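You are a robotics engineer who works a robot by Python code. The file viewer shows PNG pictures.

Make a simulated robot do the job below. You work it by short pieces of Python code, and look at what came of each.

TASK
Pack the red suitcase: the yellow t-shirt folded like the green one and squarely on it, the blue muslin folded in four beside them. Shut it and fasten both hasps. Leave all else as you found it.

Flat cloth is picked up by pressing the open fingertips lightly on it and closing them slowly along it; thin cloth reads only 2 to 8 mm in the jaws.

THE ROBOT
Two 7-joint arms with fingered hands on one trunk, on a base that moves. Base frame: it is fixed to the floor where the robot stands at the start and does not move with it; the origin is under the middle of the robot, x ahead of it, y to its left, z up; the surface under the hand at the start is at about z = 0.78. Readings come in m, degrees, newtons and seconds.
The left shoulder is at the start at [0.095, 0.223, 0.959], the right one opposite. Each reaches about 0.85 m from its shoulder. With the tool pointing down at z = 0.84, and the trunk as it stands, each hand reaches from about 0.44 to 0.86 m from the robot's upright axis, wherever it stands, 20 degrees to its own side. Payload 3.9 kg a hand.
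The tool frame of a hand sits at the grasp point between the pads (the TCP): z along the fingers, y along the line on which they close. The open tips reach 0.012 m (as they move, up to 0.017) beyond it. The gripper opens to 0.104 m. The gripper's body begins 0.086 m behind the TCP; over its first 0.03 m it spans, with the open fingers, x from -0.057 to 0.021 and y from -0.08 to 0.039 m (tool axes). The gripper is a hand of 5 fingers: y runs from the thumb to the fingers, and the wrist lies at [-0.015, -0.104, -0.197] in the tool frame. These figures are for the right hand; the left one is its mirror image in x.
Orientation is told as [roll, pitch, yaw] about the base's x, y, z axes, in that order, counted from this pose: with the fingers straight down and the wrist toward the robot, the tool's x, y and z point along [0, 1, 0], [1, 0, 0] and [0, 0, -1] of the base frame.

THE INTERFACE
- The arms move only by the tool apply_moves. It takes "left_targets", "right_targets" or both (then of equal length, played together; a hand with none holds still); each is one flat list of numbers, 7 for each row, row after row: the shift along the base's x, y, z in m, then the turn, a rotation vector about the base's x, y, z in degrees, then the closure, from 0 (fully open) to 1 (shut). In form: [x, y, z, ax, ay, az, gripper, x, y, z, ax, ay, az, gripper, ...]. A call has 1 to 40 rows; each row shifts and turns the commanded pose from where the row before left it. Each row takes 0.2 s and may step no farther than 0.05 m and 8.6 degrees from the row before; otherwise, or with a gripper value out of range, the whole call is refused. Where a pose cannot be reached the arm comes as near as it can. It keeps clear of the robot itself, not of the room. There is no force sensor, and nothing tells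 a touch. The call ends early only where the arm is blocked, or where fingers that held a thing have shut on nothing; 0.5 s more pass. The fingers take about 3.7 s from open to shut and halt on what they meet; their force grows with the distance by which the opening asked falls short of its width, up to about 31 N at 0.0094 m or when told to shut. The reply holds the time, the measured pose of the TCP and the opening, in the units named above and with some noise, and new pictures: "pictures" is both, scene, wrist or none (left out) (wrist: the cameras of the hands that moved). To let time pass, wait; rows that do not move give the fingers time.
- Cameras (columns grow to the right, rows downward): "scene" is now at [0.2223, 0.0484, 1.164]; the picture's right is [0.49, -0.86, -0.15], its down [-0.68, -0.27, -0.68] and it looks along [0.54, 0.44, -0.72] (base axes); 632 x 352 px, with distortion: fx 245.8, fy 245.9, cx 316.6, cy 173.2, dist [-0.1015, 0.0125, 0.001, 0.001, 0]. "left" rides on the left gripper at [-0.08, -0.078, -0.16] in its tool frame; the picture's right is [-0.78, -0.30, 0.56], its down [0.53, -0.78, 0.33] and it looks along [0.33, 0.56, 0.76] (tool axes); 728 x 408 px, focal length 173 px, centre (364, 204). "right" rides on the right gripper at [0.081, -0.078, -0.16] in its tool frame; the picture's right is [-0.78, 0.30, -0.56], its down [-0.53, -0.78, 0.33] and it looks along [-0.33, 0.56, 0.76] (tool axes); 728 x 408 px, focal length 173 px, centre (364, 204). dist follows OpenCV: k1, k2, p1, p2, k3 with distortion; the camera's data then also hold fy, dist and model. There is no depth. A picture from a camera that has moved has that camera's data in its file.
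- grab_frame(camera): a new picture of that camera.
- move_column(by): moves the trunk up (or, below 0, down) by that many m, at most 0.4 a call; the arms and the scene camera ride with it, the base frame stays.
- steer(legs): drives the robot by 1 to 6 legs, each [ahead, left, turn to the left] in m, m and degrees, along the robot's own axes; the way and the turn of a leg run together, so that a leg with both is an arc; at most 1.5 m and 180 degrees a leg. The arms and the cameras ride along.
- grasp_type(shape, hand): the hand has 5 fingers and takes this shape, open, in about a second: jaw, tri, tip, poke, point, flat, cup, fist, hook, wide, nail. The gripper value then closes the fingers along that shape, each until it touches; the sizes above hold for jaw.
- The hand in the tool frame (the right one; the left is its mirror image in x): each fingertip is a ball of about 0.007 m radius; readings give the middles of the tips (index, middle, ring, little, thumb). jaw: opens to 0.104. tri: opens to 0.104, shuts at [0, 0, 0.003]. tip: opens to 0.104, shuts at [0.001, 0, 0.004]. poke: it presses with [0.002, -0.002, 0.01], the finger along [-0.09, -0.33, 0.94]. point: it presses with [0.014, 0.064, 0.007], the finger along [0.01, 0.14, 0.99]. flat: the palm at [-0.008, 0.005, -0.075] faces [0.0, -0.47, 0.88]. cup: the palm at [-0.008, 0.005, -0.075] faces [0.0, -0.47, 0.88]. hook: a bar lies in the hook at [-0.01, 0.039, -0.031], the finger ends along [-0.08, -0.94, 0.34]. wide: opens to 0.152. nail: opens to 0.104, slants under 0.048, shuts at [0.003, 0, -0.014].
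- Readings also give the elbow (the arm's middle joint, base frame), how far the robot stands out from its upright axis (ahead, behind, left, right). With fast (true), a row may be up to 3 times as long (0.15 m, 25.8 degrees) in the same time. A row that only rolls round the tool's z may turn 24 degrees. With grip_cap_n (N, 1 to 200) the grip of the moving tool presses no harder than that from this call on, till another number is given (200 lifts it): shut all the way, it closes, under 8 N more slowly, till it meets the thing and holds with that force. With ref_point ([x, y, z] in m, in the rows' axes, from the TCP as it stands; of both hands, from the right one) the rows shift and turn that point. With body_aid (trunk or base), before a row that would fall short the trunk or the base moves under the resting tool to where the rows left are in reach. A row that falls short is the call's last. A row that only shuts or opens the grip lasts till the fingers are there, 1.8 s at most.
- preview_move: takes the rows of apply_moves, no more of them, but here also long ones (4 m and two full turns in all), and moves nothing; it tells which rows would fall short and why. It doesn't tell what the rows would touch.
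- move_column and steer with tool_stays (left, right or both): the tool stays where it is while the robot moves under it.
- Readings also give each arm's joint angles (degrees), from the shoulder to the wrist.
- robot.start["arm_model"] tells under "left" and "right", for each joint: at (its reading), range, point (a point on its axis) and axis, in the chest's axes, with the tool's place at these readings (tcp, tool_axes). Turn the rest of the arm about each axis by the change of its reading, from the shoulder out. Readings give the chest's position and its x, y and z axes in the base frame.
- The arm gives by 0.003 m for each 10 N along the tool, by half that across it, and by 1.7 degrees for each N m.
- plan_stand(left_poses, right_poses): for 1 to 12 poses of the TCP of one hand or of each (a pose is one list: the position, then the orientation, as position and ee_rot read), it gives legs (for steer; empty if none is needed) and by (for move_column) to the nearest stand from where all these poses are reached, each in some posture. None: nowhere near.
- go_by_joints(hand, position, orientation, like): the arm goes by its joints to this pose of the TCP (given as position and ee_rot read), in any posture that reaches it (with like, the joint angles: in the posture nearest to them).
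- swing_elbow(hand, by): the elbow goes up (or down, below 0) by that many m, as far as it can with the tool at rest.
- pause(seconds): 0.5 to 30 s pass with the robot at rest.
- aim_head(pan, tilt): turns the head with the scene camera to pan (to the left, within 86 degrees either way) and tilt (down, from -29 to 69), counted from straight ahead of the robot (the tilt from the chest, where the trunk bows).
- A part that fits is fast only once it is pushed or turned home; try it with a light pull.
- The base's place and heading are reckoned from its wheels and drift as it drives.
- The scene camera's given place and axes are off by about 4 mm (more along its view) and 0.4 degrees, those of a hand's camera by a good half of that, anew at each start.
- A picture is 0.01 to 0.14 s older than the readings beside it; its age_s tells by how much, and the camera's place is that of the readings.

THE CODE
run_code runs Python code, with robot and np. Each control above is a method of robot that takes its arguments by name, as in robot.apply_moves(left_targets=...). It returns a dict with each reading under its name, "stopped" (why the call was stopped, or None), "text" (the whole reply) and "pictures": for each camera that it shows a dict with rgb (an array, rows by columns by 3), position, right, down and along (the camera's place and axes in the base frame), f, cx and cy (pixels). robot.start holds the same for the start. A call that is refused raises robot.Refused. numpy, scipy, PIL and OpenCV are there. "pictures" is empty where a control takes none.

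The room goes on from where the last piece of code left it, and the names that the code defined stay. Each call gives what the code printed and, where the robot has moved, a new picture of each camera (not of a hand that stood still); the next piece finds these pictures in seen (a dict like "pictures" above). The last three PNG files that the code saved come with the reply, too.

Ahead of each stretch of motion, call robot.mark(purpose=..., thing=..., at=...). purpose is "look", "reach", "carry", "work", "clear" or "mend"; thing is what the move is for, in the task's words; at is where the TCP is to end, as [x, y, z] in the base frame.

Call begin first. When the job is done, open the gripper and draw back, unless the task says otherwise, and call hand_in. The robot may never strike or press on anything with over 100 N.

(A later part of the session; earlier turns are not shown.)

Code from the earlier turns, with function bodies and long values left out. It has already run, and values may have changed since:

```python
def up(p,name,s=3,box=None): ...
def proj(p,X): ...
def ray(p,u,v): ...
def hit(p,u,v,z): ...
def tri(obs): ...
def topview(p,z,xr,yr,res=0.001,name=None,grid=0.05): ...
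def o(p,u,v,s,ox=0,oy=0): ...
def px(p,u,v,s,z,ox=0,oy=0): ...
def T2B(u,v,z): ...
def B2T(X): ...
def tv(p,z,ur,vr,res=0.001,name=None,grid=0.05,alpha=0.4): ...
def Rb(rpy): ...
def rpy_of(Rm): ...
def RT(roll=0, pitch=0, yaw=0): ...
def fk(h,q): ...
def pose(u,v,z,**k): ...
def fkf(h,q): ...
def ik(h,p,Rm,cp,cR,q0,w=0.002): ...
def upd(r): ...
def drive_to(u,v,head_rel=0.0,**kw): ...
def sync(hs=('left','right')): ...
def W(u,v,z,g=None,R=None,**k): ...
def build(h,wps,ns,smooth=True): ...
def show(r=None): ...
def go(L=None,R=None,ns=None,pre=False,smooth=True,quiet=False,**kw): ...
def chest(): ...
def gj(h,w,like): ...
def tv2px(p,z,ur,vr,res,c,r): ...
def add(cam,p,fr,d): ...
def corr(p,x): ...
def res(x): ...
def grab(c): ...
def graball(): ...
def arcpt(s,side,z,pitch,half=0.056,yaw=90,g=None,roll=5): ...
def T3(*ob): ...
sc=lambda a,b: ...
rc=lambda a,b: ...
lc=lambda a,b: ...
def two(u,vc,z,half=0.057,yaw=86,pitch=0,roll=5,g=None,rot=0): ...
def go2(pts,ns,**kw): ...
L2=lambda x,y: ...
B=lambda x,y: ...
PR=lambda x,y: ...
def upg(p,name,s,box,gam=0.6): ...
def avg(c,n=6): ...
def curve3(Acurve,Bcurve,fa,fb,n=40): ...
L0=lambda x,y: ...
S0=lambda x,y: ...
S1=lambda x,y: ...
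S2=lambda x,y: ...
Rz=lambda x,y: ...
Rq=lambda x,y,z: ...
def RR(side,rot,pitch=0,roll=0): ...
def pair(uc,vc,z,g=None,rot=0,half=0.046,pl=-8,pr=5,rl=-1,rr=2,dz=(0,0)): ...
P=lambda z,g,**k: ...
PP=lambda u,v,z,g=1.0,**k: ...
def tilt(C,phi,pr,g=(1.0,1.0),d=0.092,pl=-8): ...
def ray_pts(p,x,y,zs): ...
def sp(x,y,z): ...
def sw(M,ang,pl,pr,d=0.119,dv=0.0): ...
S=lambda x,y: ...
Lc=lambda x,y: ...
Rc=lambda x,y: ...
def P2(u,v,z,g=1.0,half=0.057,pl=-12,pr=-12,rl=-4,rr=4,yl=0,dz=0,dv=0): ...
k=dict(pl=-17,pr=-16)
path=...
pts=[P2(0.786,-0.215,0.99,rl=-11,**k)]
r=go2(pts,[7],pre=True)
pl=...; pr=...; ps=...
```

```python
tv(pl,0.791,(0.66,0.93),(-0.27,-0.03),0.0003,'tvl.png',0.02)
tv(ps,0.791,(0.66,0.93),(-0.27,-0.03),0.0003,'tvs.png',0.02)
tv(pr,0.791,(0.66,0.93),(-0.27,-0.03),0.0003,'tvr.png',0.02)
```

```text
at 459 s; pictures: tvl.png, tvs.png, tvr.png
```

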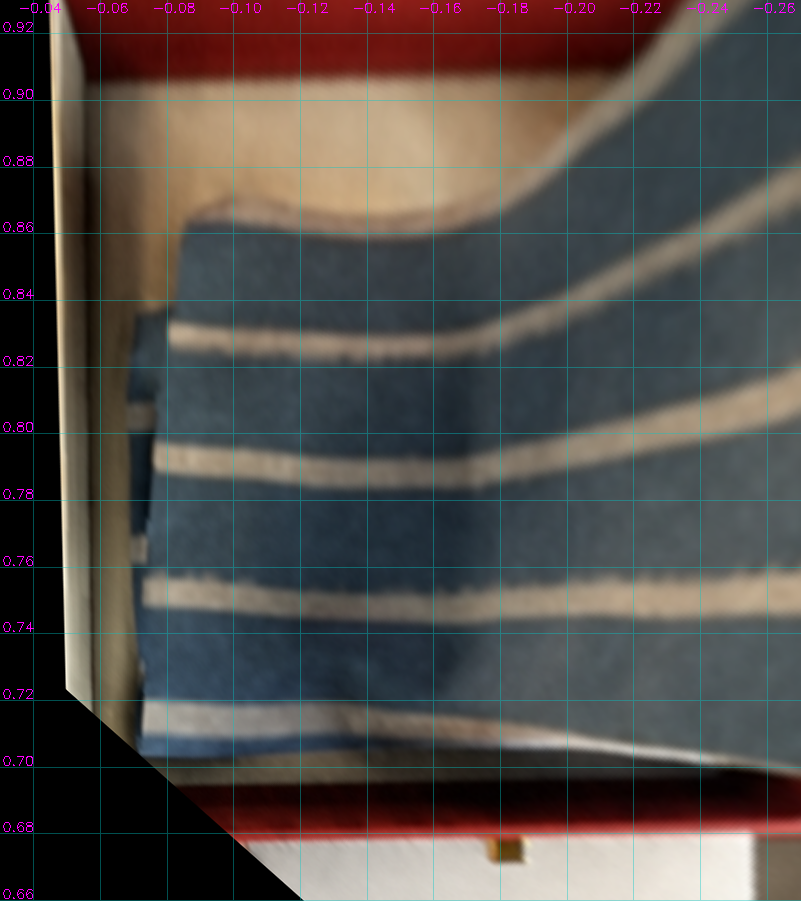

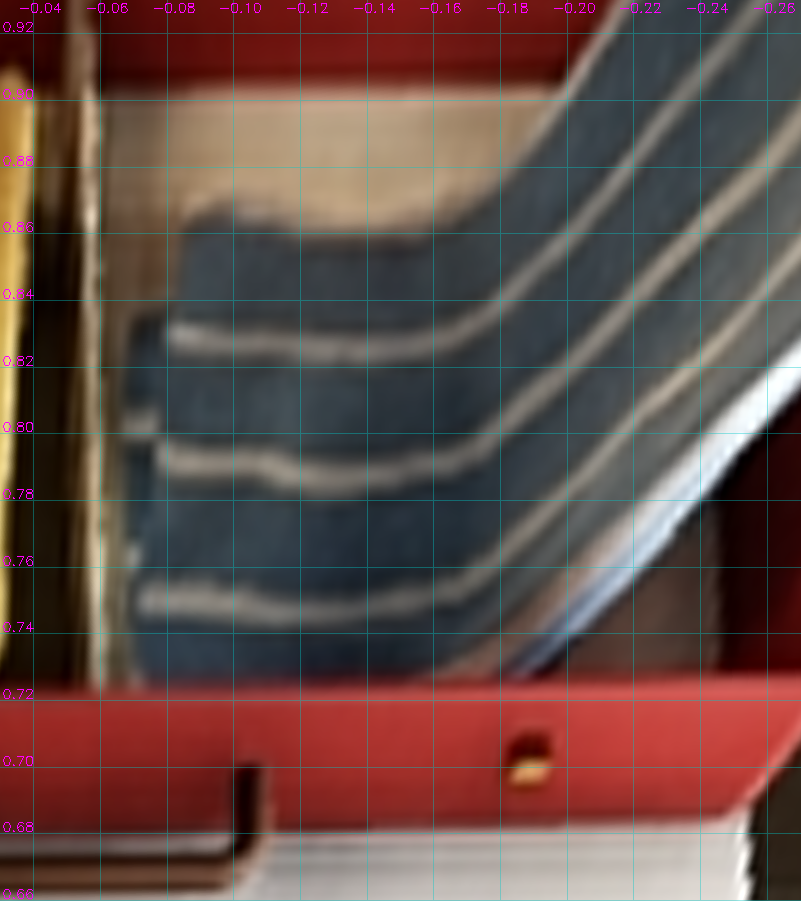

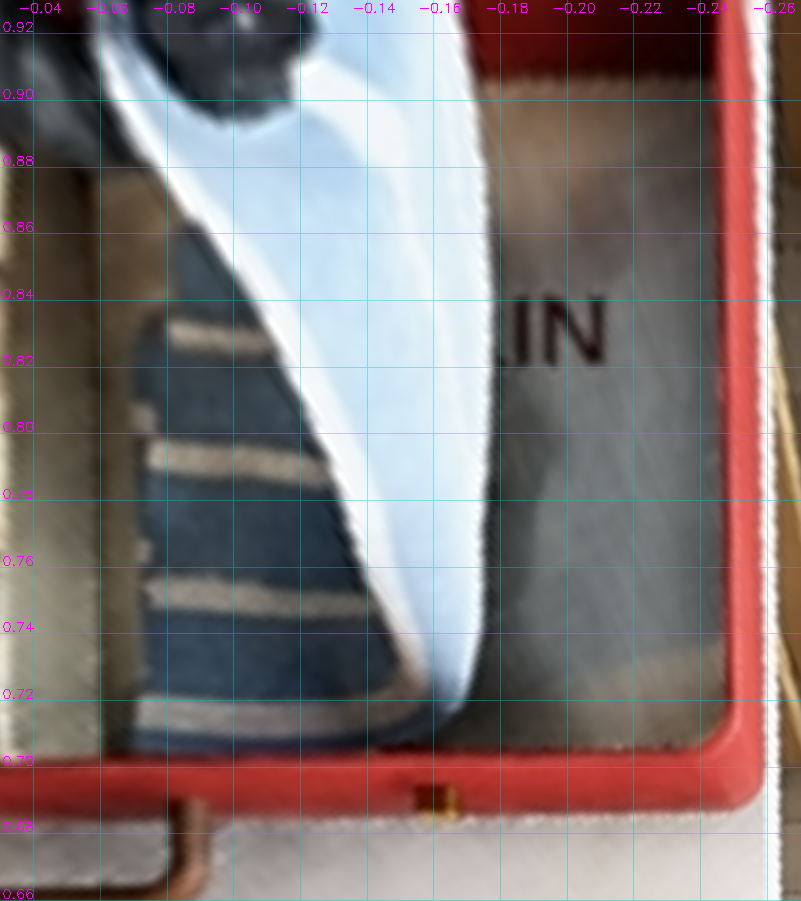

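```python
robot.mark(purpose='work',thing='blue muslin: second fold inside the compartment',at=list(T2B(0.786,-0.095,0.815)))
pts=[P2(0.786,-0.226,0.955,rl=-11,**k),P2(0.786,-0.218,0.932,rl=-11,**k),P2(0.786,-0.185,0.918,rl=-8,**k),P2(0.785,-0.146,0.888,rl=-5,pl=-15,pr=-14),P2(0.784,-0.114,0.848,rl=-3,pl=-13,pr=-12)]
r=go2(pts,[4,3,4,4,5],pre=True)
if 'every row' in r['text']:
    go2(pts,[4,3,4,4,5],grip_cap_n=7)
    ps=avg('scene'); pl=avg('left'); pr=avg('right')
    upg(ps,'s2.png',7,(280,30,470,180),0.9)
    upg(pl,'l.png',4,(300,100,680,408),0.7)
    upg(pr,'r.png',4,(130,130,450,408),0.9)
```

```text
left rows 20 max step 0.013 m 0.9 deg
right rows 20 max step 0.013 m 0.5 deg
every row is in reach
left fingertips at the last pose, as now bent (base frame): [[0.834, 0.132, 0.844], [0.85, 0.136, 0.847], [0.863, 0.144, 0.854], [0.876, 0.147, 0.869], [0.834, 0.147, 0.846]]
right fingertips at the last pose, as now bent (base frame): [[0.72, 0.116, 0.843], [0.736, 0.12, 0.848], [0.753, 0.12, 0.854], [0.764, 0.124, 0.869], [0.729, 0.104, 0.845]]
t 463.2
l pos [ 0.8397 -0.1157  0.8474] err [-1.3 -1.7 -0.6] rot err 0.2 gap 0.0096 g 1.00 elbow [0.59 0.21 1.06] q [93, -3, -93, 46, 112, -49, -56]
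   tips [[0.8338, -0.1261, 0.8435], [0.8518, -0.1268, 0.8474], [0.8659, -0.1223, 0.8541], [0.8391, -0.1106, 0.8458]]
r pos [ 0.7267 -0.1156  0.8476] err [-0.3 -1.6 -0.4] rot err 0.3 gap 0.003 g 1.00 elbow [ 0.49 -0.45  1.08] q [96, 52, -98, 101, 112, -45, -56]
   tips [[0.7218, -0.1064, 0.843], [0.7387, -0.1074, 0.8473], [0.7537, -0.1129, 0.8535], [0.7278, -0.1201, 0.8457]]
at 463 s; pictures: scene, right, left, s2.png, l.png, r.png
```

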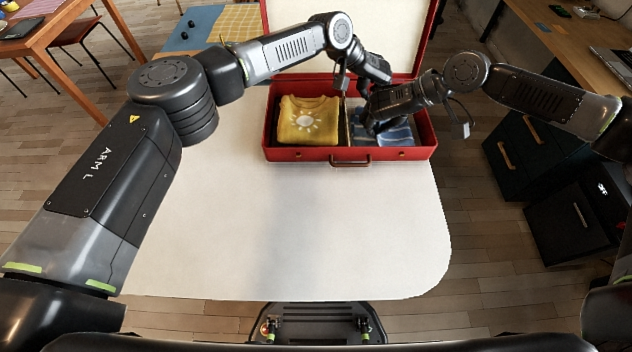

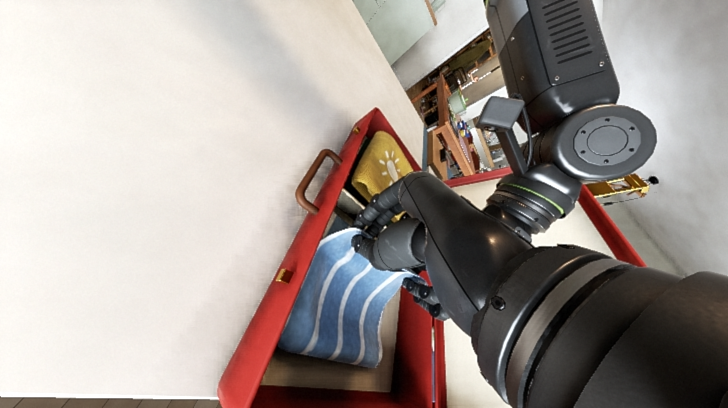

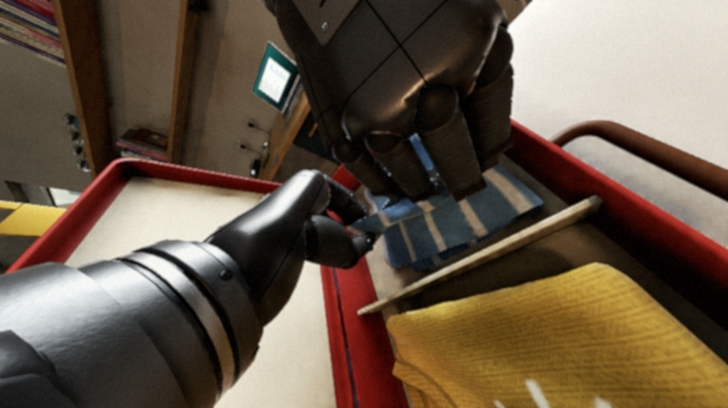

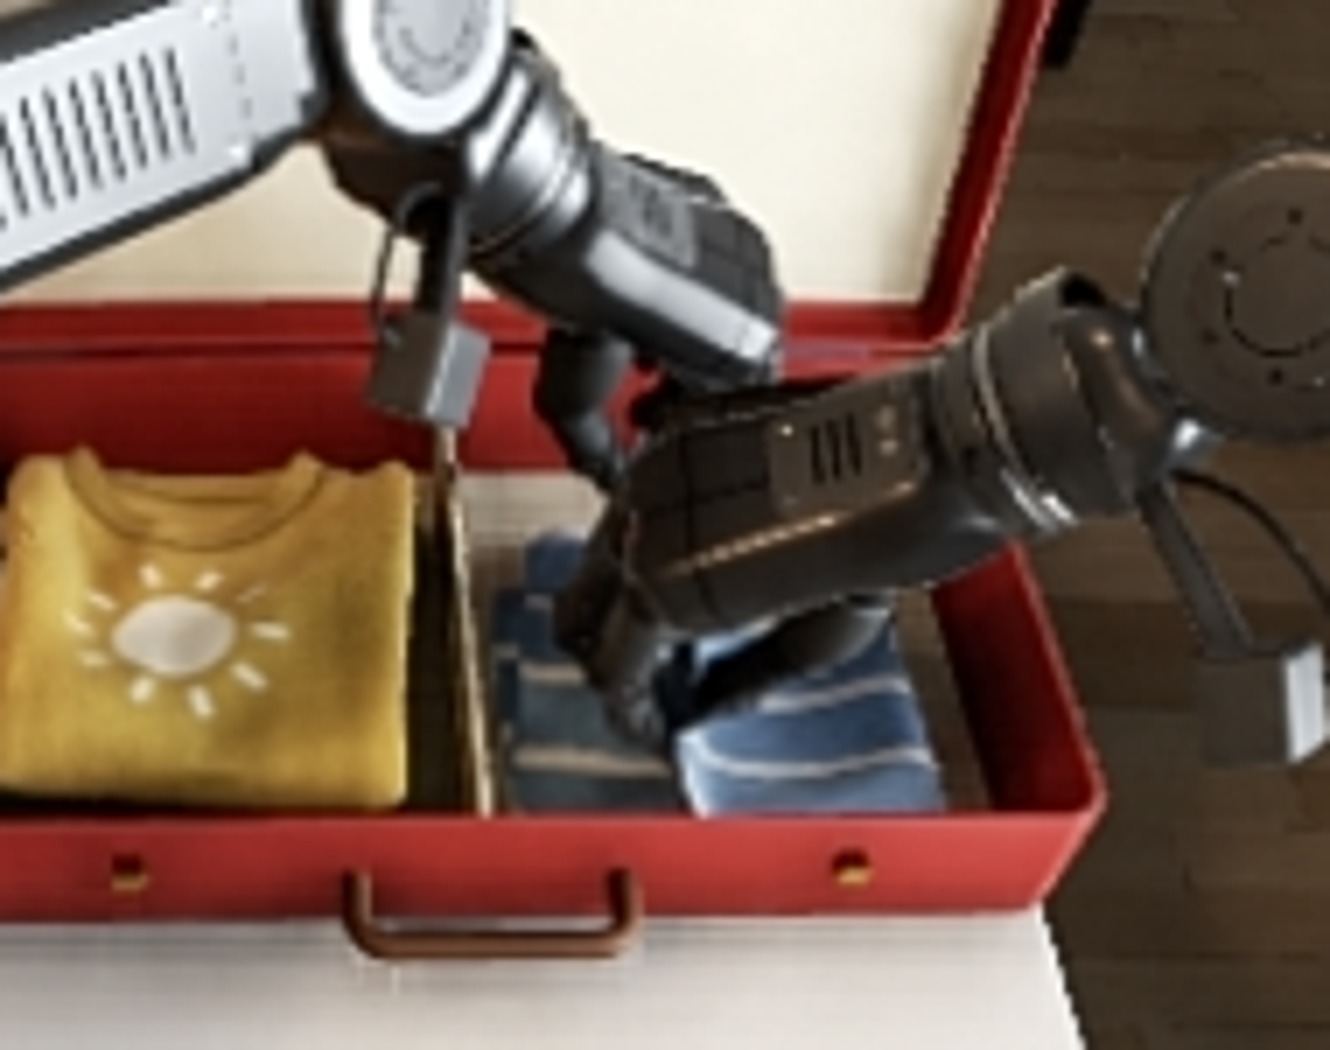

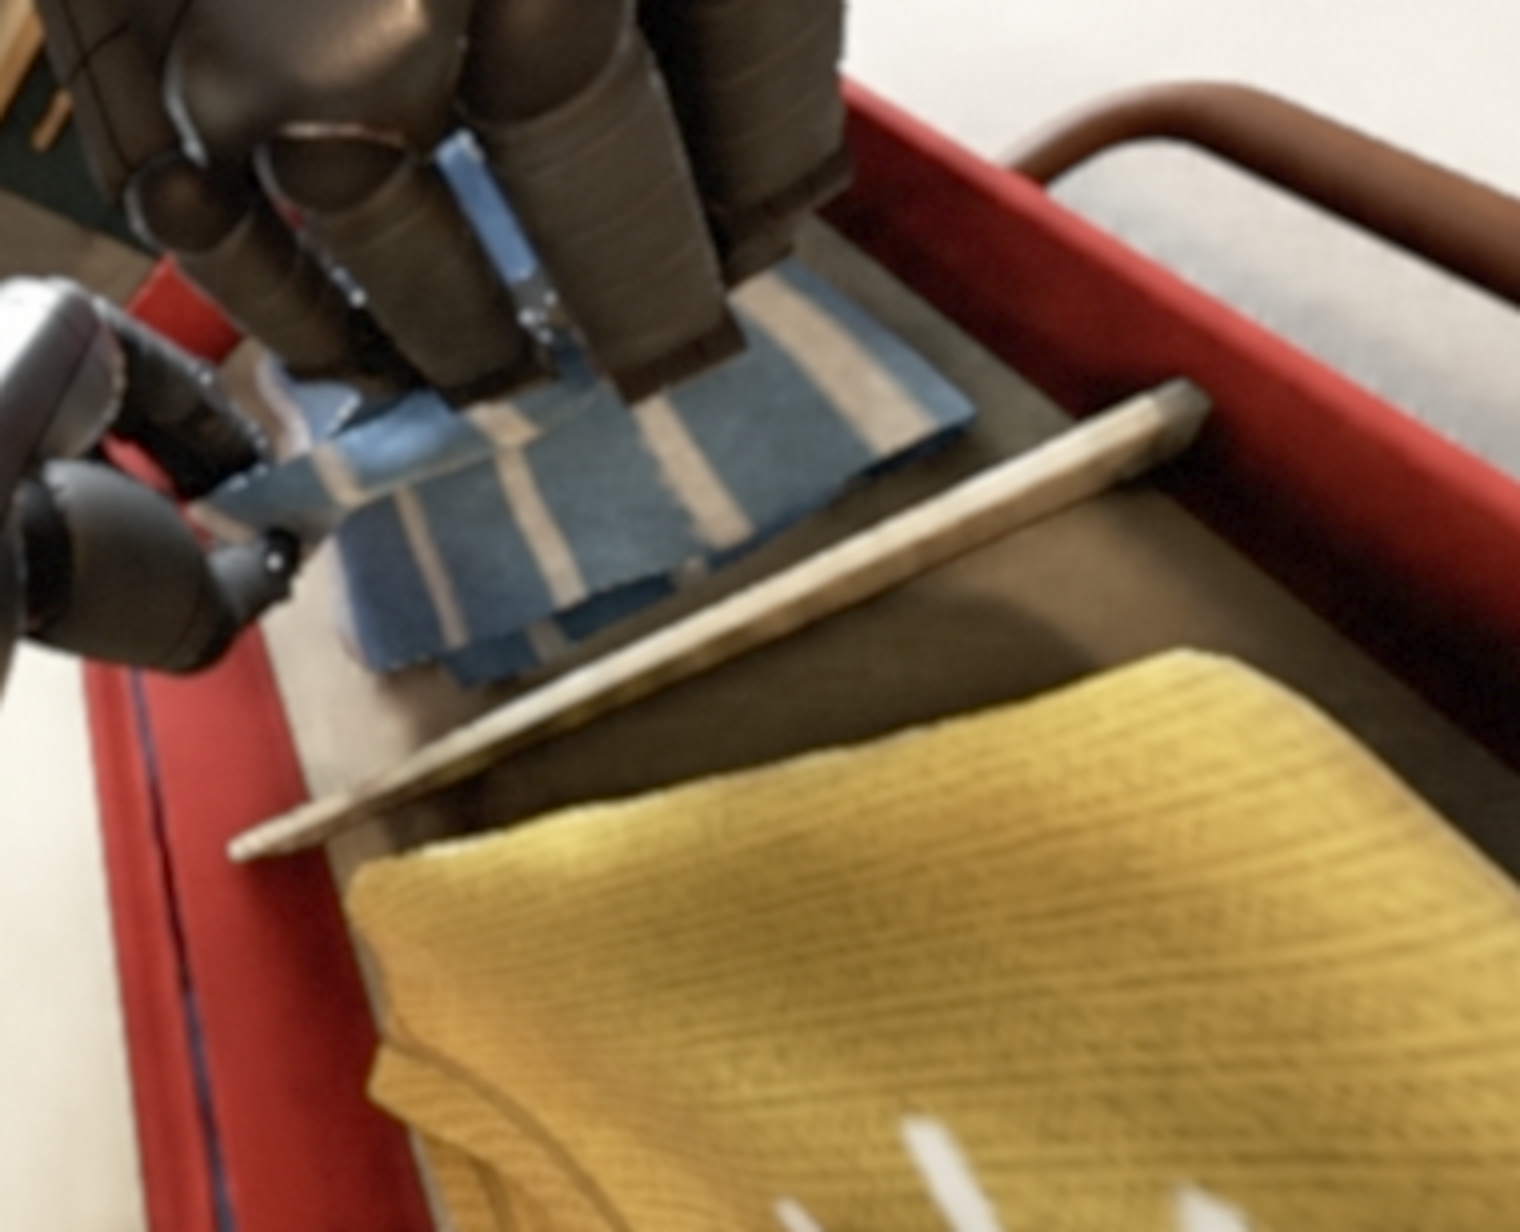

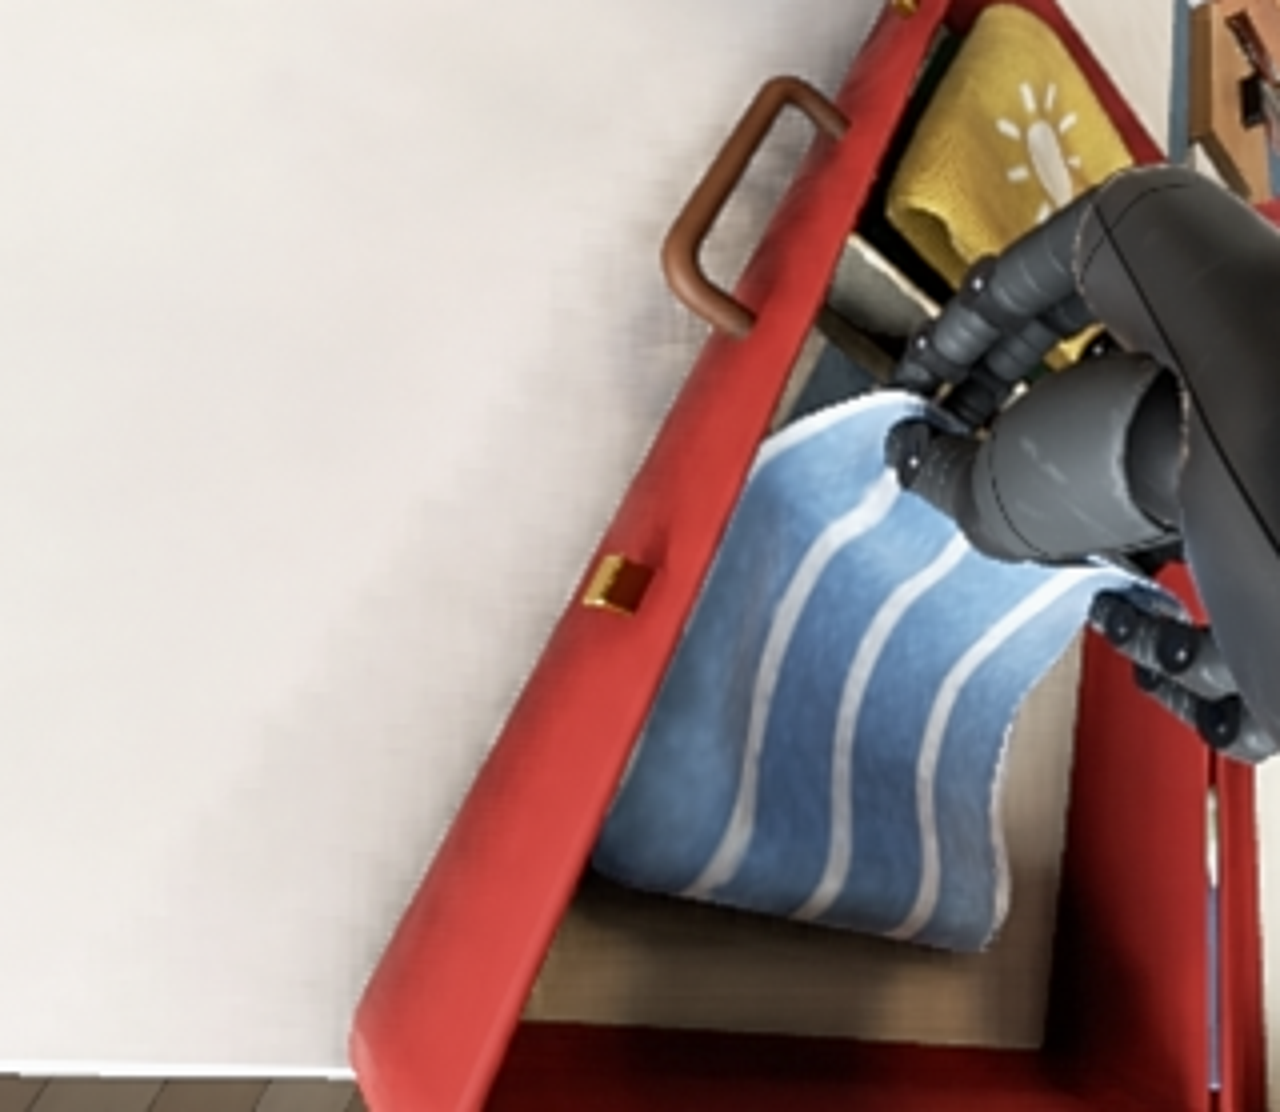

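```python
for p in [(600,865),(695,893),(800,918),(900,935),(985,950)]:
    a=o(pr,*p,4,130,130); print(B2T(hit(pr,a[1],a[2],0.795)).round(3))
kk=dict(rl=-2,pl=-10,pr=-8,rr=3)
pts=[P2(0.783,-0.099,0.824,**kk),P2(0.783,-0.095,0.811,**kk)]
r=go2(pts,[4,3],pre=True)
if 'every row' in r['text']:
    go2(pts,[4,3],grip_cap_n=7)
    ps=avg('scene'); pl=avg('left'); pr=avg('right')
    upg(ps,'s2.png',7,(280,30,470,180),0.9)
    upg(pl,'l.png',4,(300,100,680,408),0.7)
    upg(pr,'r.png',4,(130,130,450,408),0.9)
```

```text
[ 0.718 -0.222  0.795]
[ 0.745 -0.223  0.795]
[ 0.78  -0.224  0.795]
[ 0.819 -0.223  0.795]
[ 0.86  -0.223  0.795]
left rows 7 max step 0.008 m 0.8 deg
right rows 7 max step 0.008 m 1.0 deg
every row is in reach
left fingertips at the last pose, as now bent (base frame): [[0.828, 0.149, 0.807], [0.844, 0.154, 0.81], [0.857, 0.162, 0.815], [0.87, 0.165, 0.83], [0.827, 0.165, 0.809]]
right fingertips at the last pose, as now bent (base frame): [[0.713, 0.134, 0.806], [0.729, 0.138, 0.81], [0.746, 0.138, 0.815], [0.759, 0.143, 0.829], [0.723, 0.122, 0.808]]
t 465.0
l pos [ 0.8396 -0.0964  0.8104] err [-0.4 -1.4 -0.6] rot err 0.4 gap 0.0096 g 1.00 elbow [0.59 0.21 1.04] q [89, -3, -92, 41, 112, -51, -60]
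   tips [[0.8334, -0.1068, 0.8066], [0.8516, -0.1076, 0.8095], [0.8661, -0.1032, 0.8155], [0.8389, -0.0914, 0.8089]]
r pos [ 0.7259 -0.0964  0.8108] err [-0.1 -1.4 -0.2] rot err 0.3 gap 0.003 g 1.00 elbow [ 0.51 -0.43  1.07] q [92, 47, -98, 96, 112, -45, -55]
   tips [[0.7206, -0.0874, 0.8064], [0.7379, -0.0883, 0.8095], [0.7533, -0.0936, 0.8146], [0.7269, -0.101, 0.8089]]
at 465 s; pictures: scene, right, left, s2.png, l.png, r.png
```

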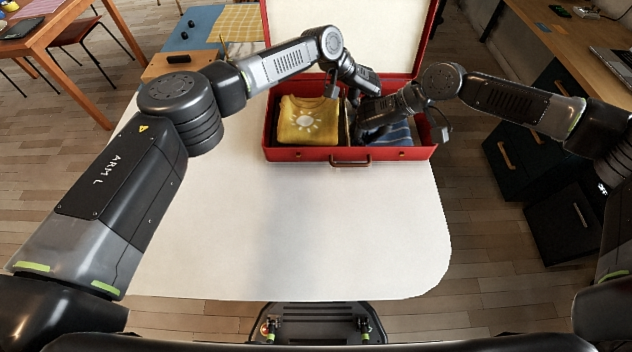

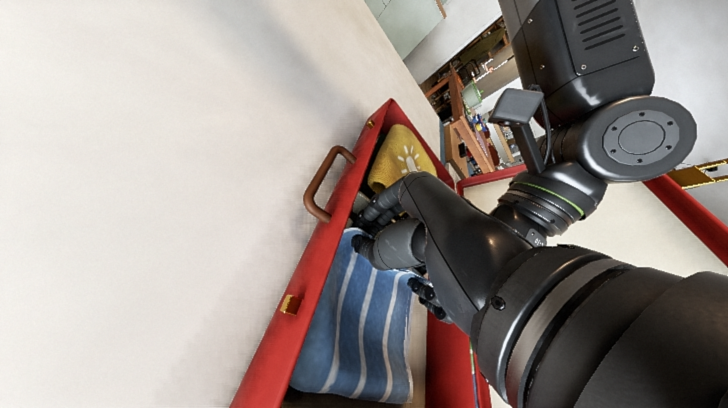

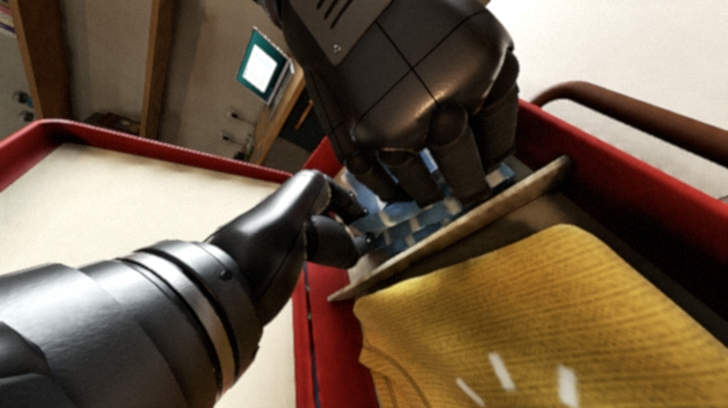

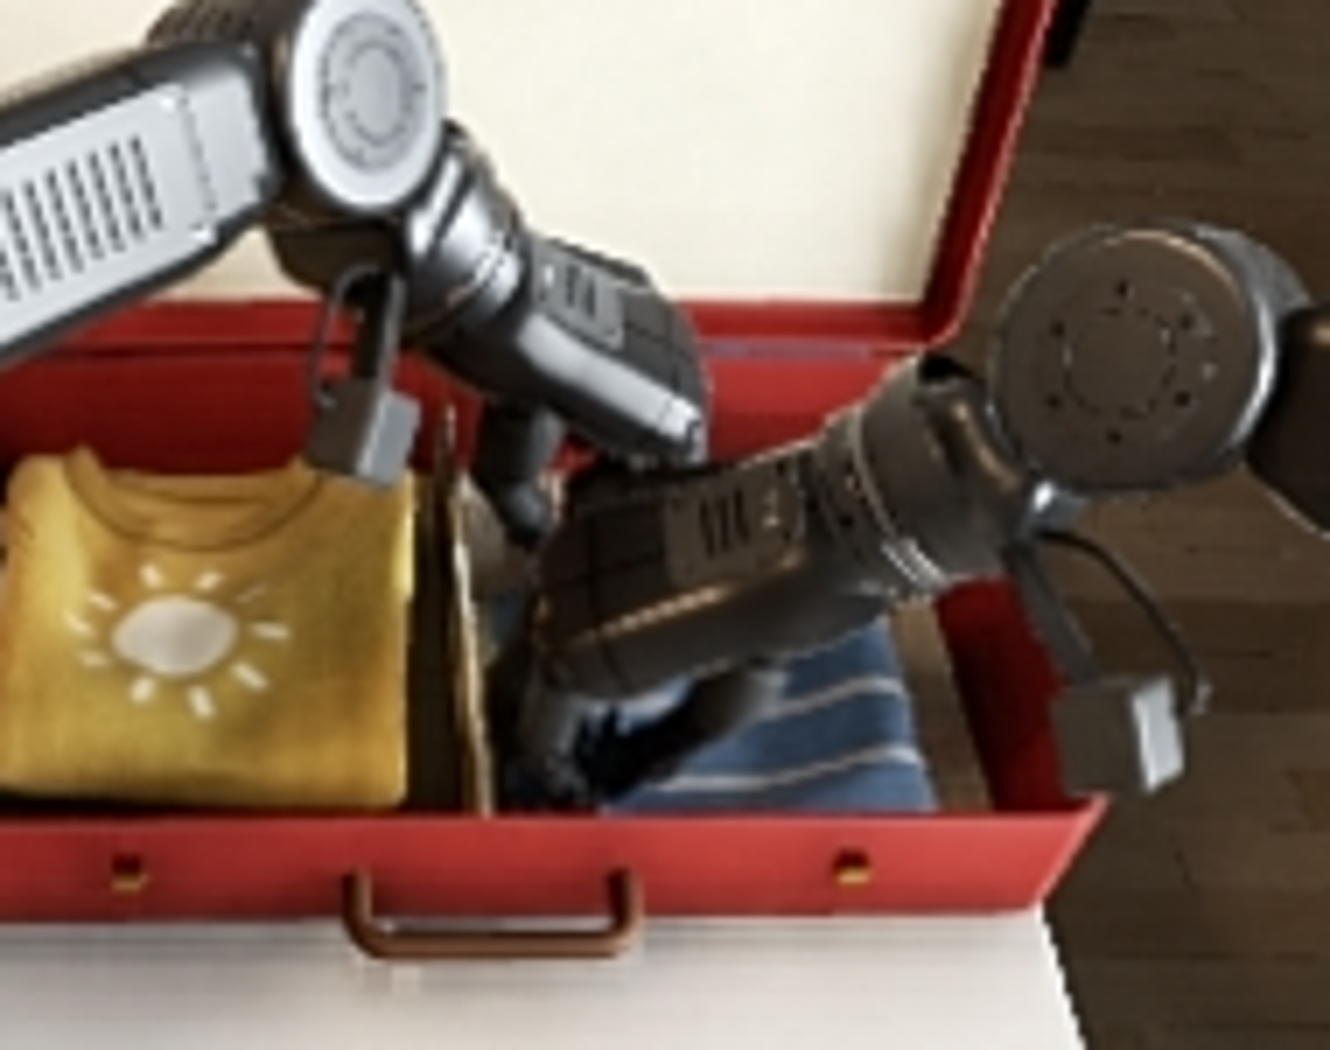

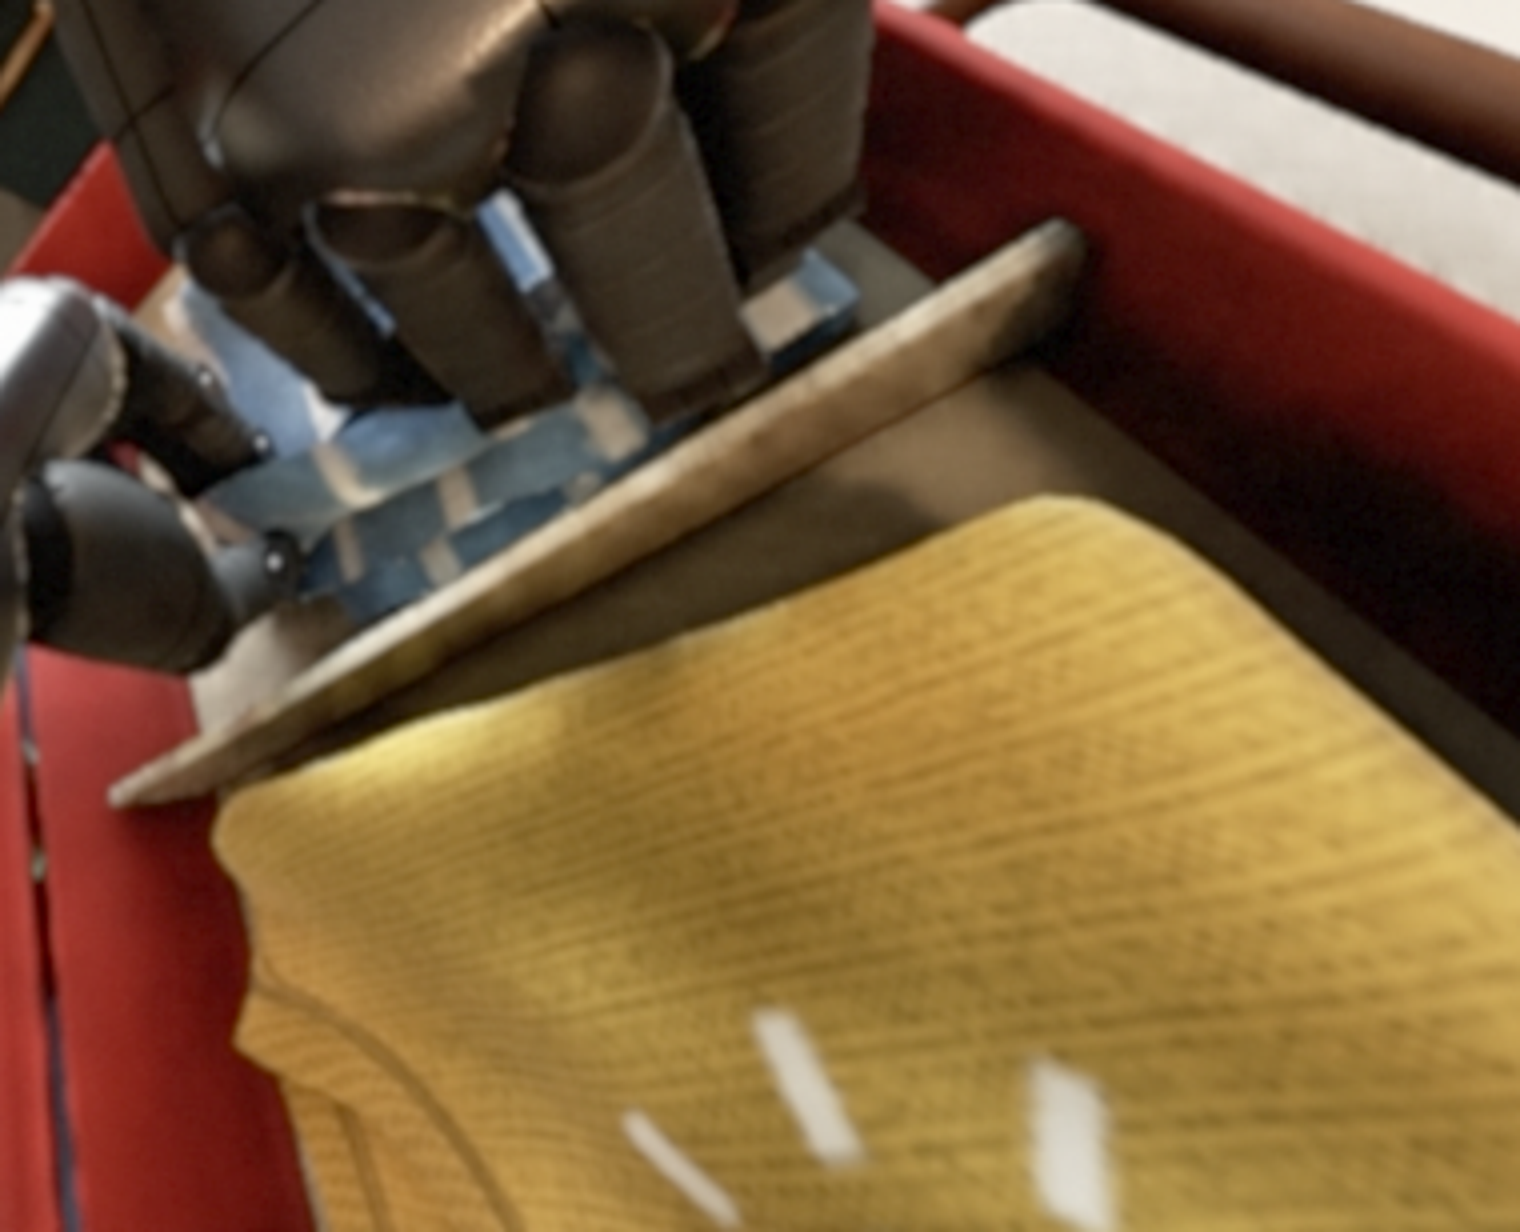

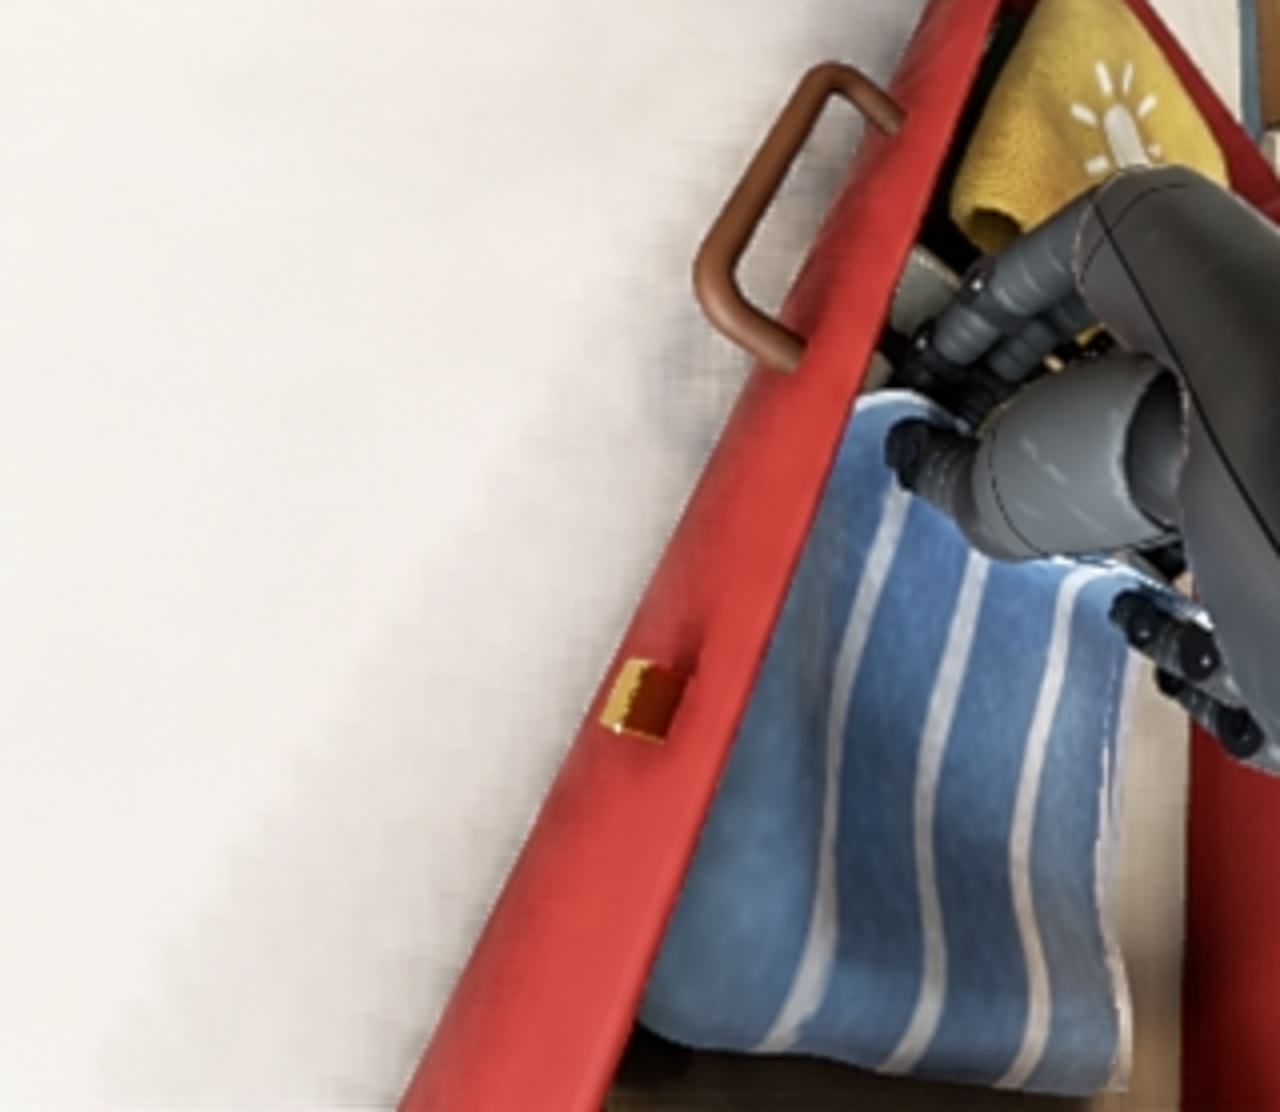

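```python
robot.mark(purpose='clear',thing='blue muslin',at=list(T2B(0.76,-0.10,0.95)))
a=P2(0.783,-0.095,0.815,0.80,**kk); b=P2(0.783,-0.093,0.845,0.72,**kk); c=P2(0.783,-0.093,0.885,0.68,dv=0.01,**kk)
d=[W(0.80,0.03,0.96,0.65,R=RR(1,3,-10,-4)),W(0.72,-0.19,0.95,0.65,R=RR(-1,-5,-8,5))]
r=go2([a,b,c,d],[4,3,2,5],pre=True)
if 'every row' in r['text']:
    go2([a,b,c,d],[4,3,2,5],grip_cap_n=7)
    ps=avg('scene'); pl=avg('left'); pr=avg('right')
    upg(ps,'s2.png',7,(250,30,470,180),0.9)
    tv(pr,0.797,(0.66,0.93),(-0.27,-0.03),0.0003,'tvr.png',0.02)
    tv(pl,0.797,(0.66,0.93),(-0.27,-0.03),0.0003,'tvl.png',0.02)
```

```text
left rows 14 max step 0.038 m 0.7 deg
right rows 14 max step 0.026 m 1.1 deg
every row is in reach
left fingertips at the last pose, as now bent (base frame): [[0.752, 0.256, 0.956], [0.768, 0.261, 0.959], [0.781, 0.271, 0.964], [0.794, 0.275, 0.979], [0.751, 0.272, 0.958]]
right fingertips at the last pose, as now bent (base frame): [[0.736, 0.042, 0.946], [0.753, 0.044, 0.949], [0.77, 0.043, 0.954], [0.783, 0.046, 0.968], [0.745, 0.029, 0.947]]
t 469.2
l pos [0.799  0.0283 0.9593] err [-1.  -1.7 -0.7] rot err 0.2 gap 0.0365 g 0.65 elbow [0.56 0.37 1.13] q [104, 25, -91, 76, 115, -56, -44]
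   tips [[0.795, 0.0027, 0.9556], [0.8112, 0.0045, 0.9587], [0.8267, 0.0049, 0.9654], [0.7987, 0.0538, 0.9545]]
r pos [ 0.7193 -0.1906  0.9498] err [-0.7 -0.6 -0.2] rot err 0.1 gap 0.0367 g 0.65 elbow [ 0.44 -0.48  1.11] q [105, 61, -92, 99, 123, -61, -55]
   tips [[0.7166, -0.1648, 0.9477], [0.7328, -0.1669, 0.9497], [0.7492, -0.168, 0.9556], [0.7184, -0.2159, 0.945]]
at 469 s; pictures: scene, right, left, s2.png, tvr.png, tvl.png
```

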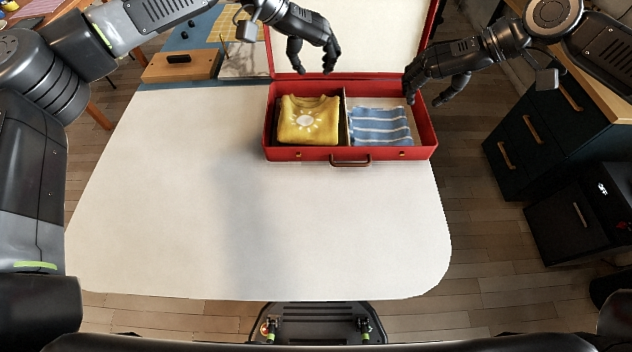

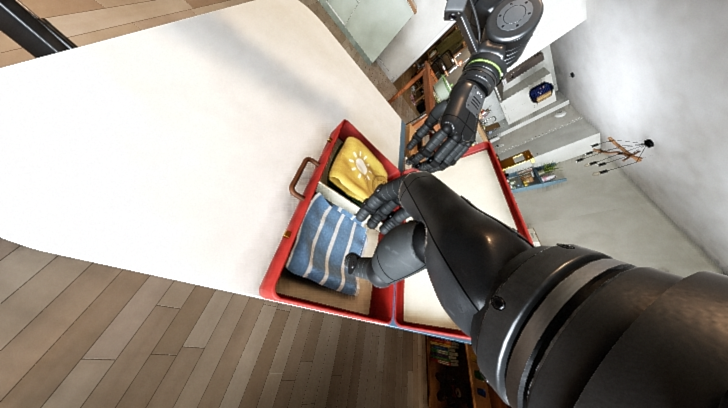

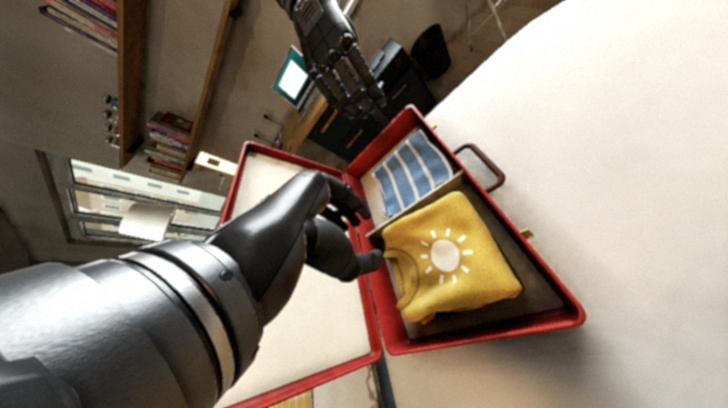

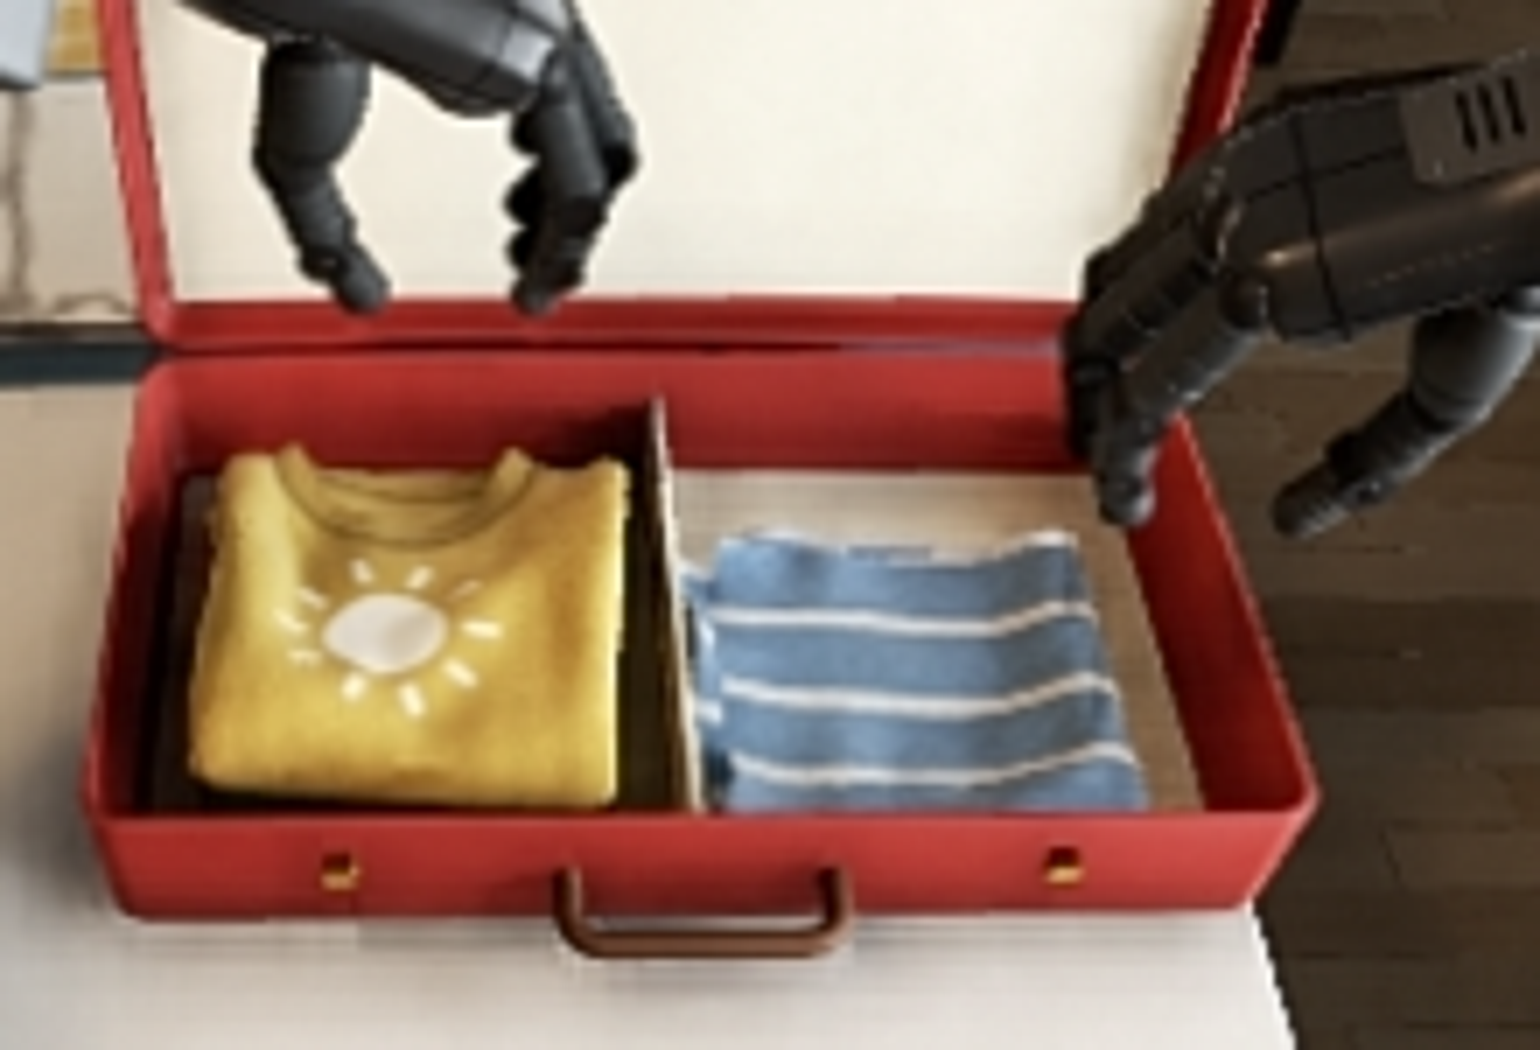

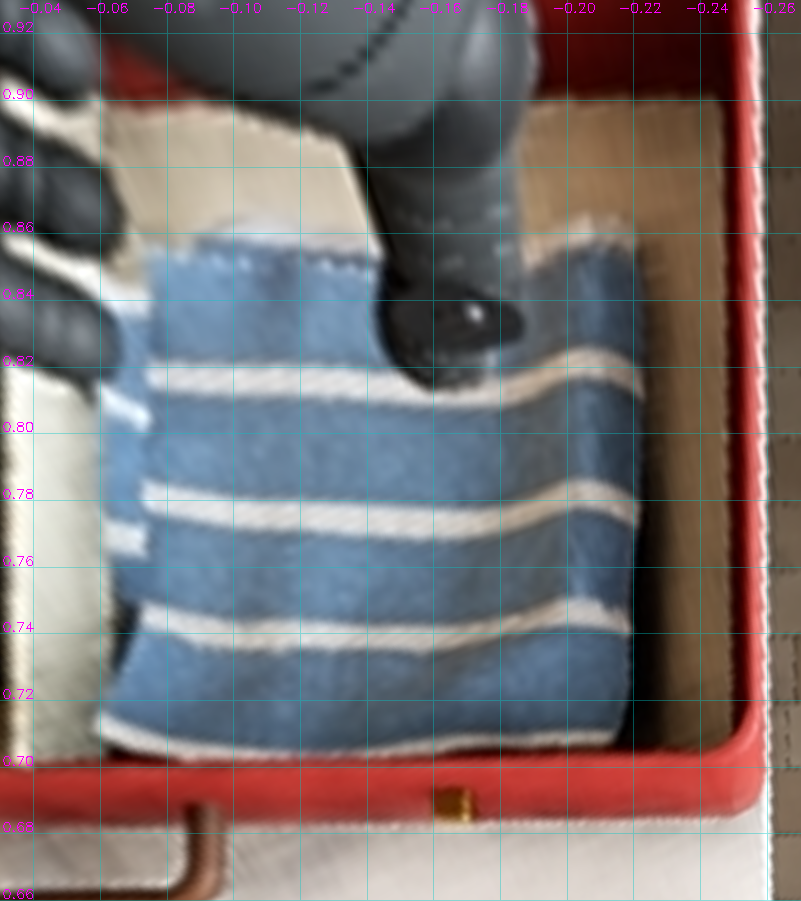

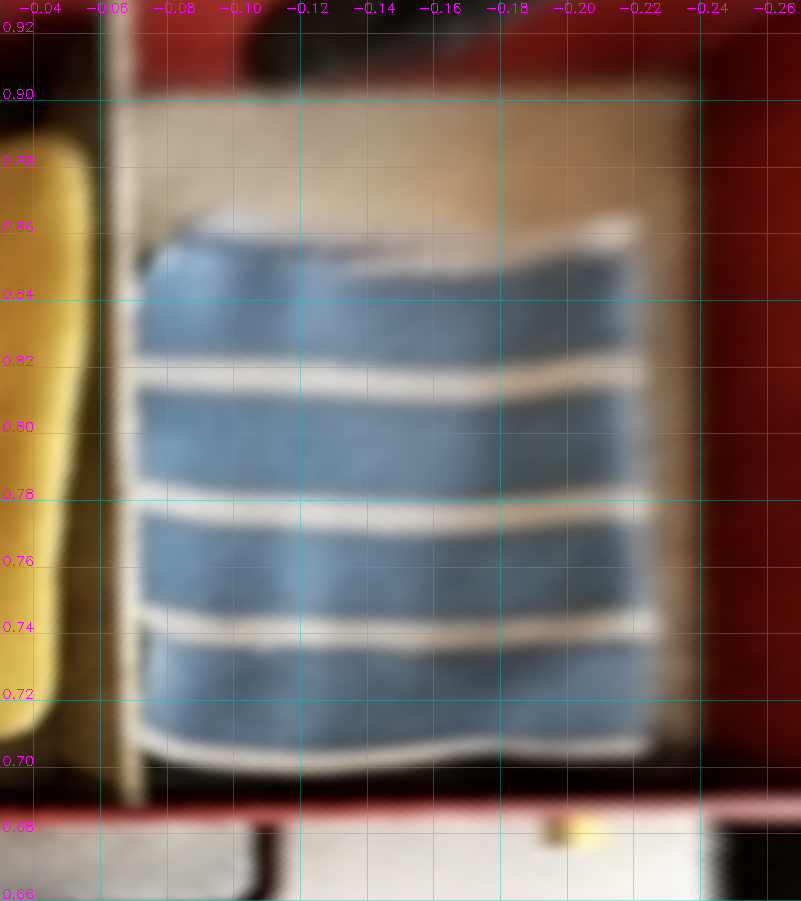

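```python
tv(pl,0.825,(0.66,0.94),(-0.08,0.17),0.0003,'tvl.png',0.02)
upg(pl,'l.png',4,(170,90,450,408),0.8)
upg(pr,'r.png',5,(370,120,600,360),0.9)
A1=(ps,pl,pr)
```

```text
at 469 s; pictures: tvl.png, l.png, r.png
```

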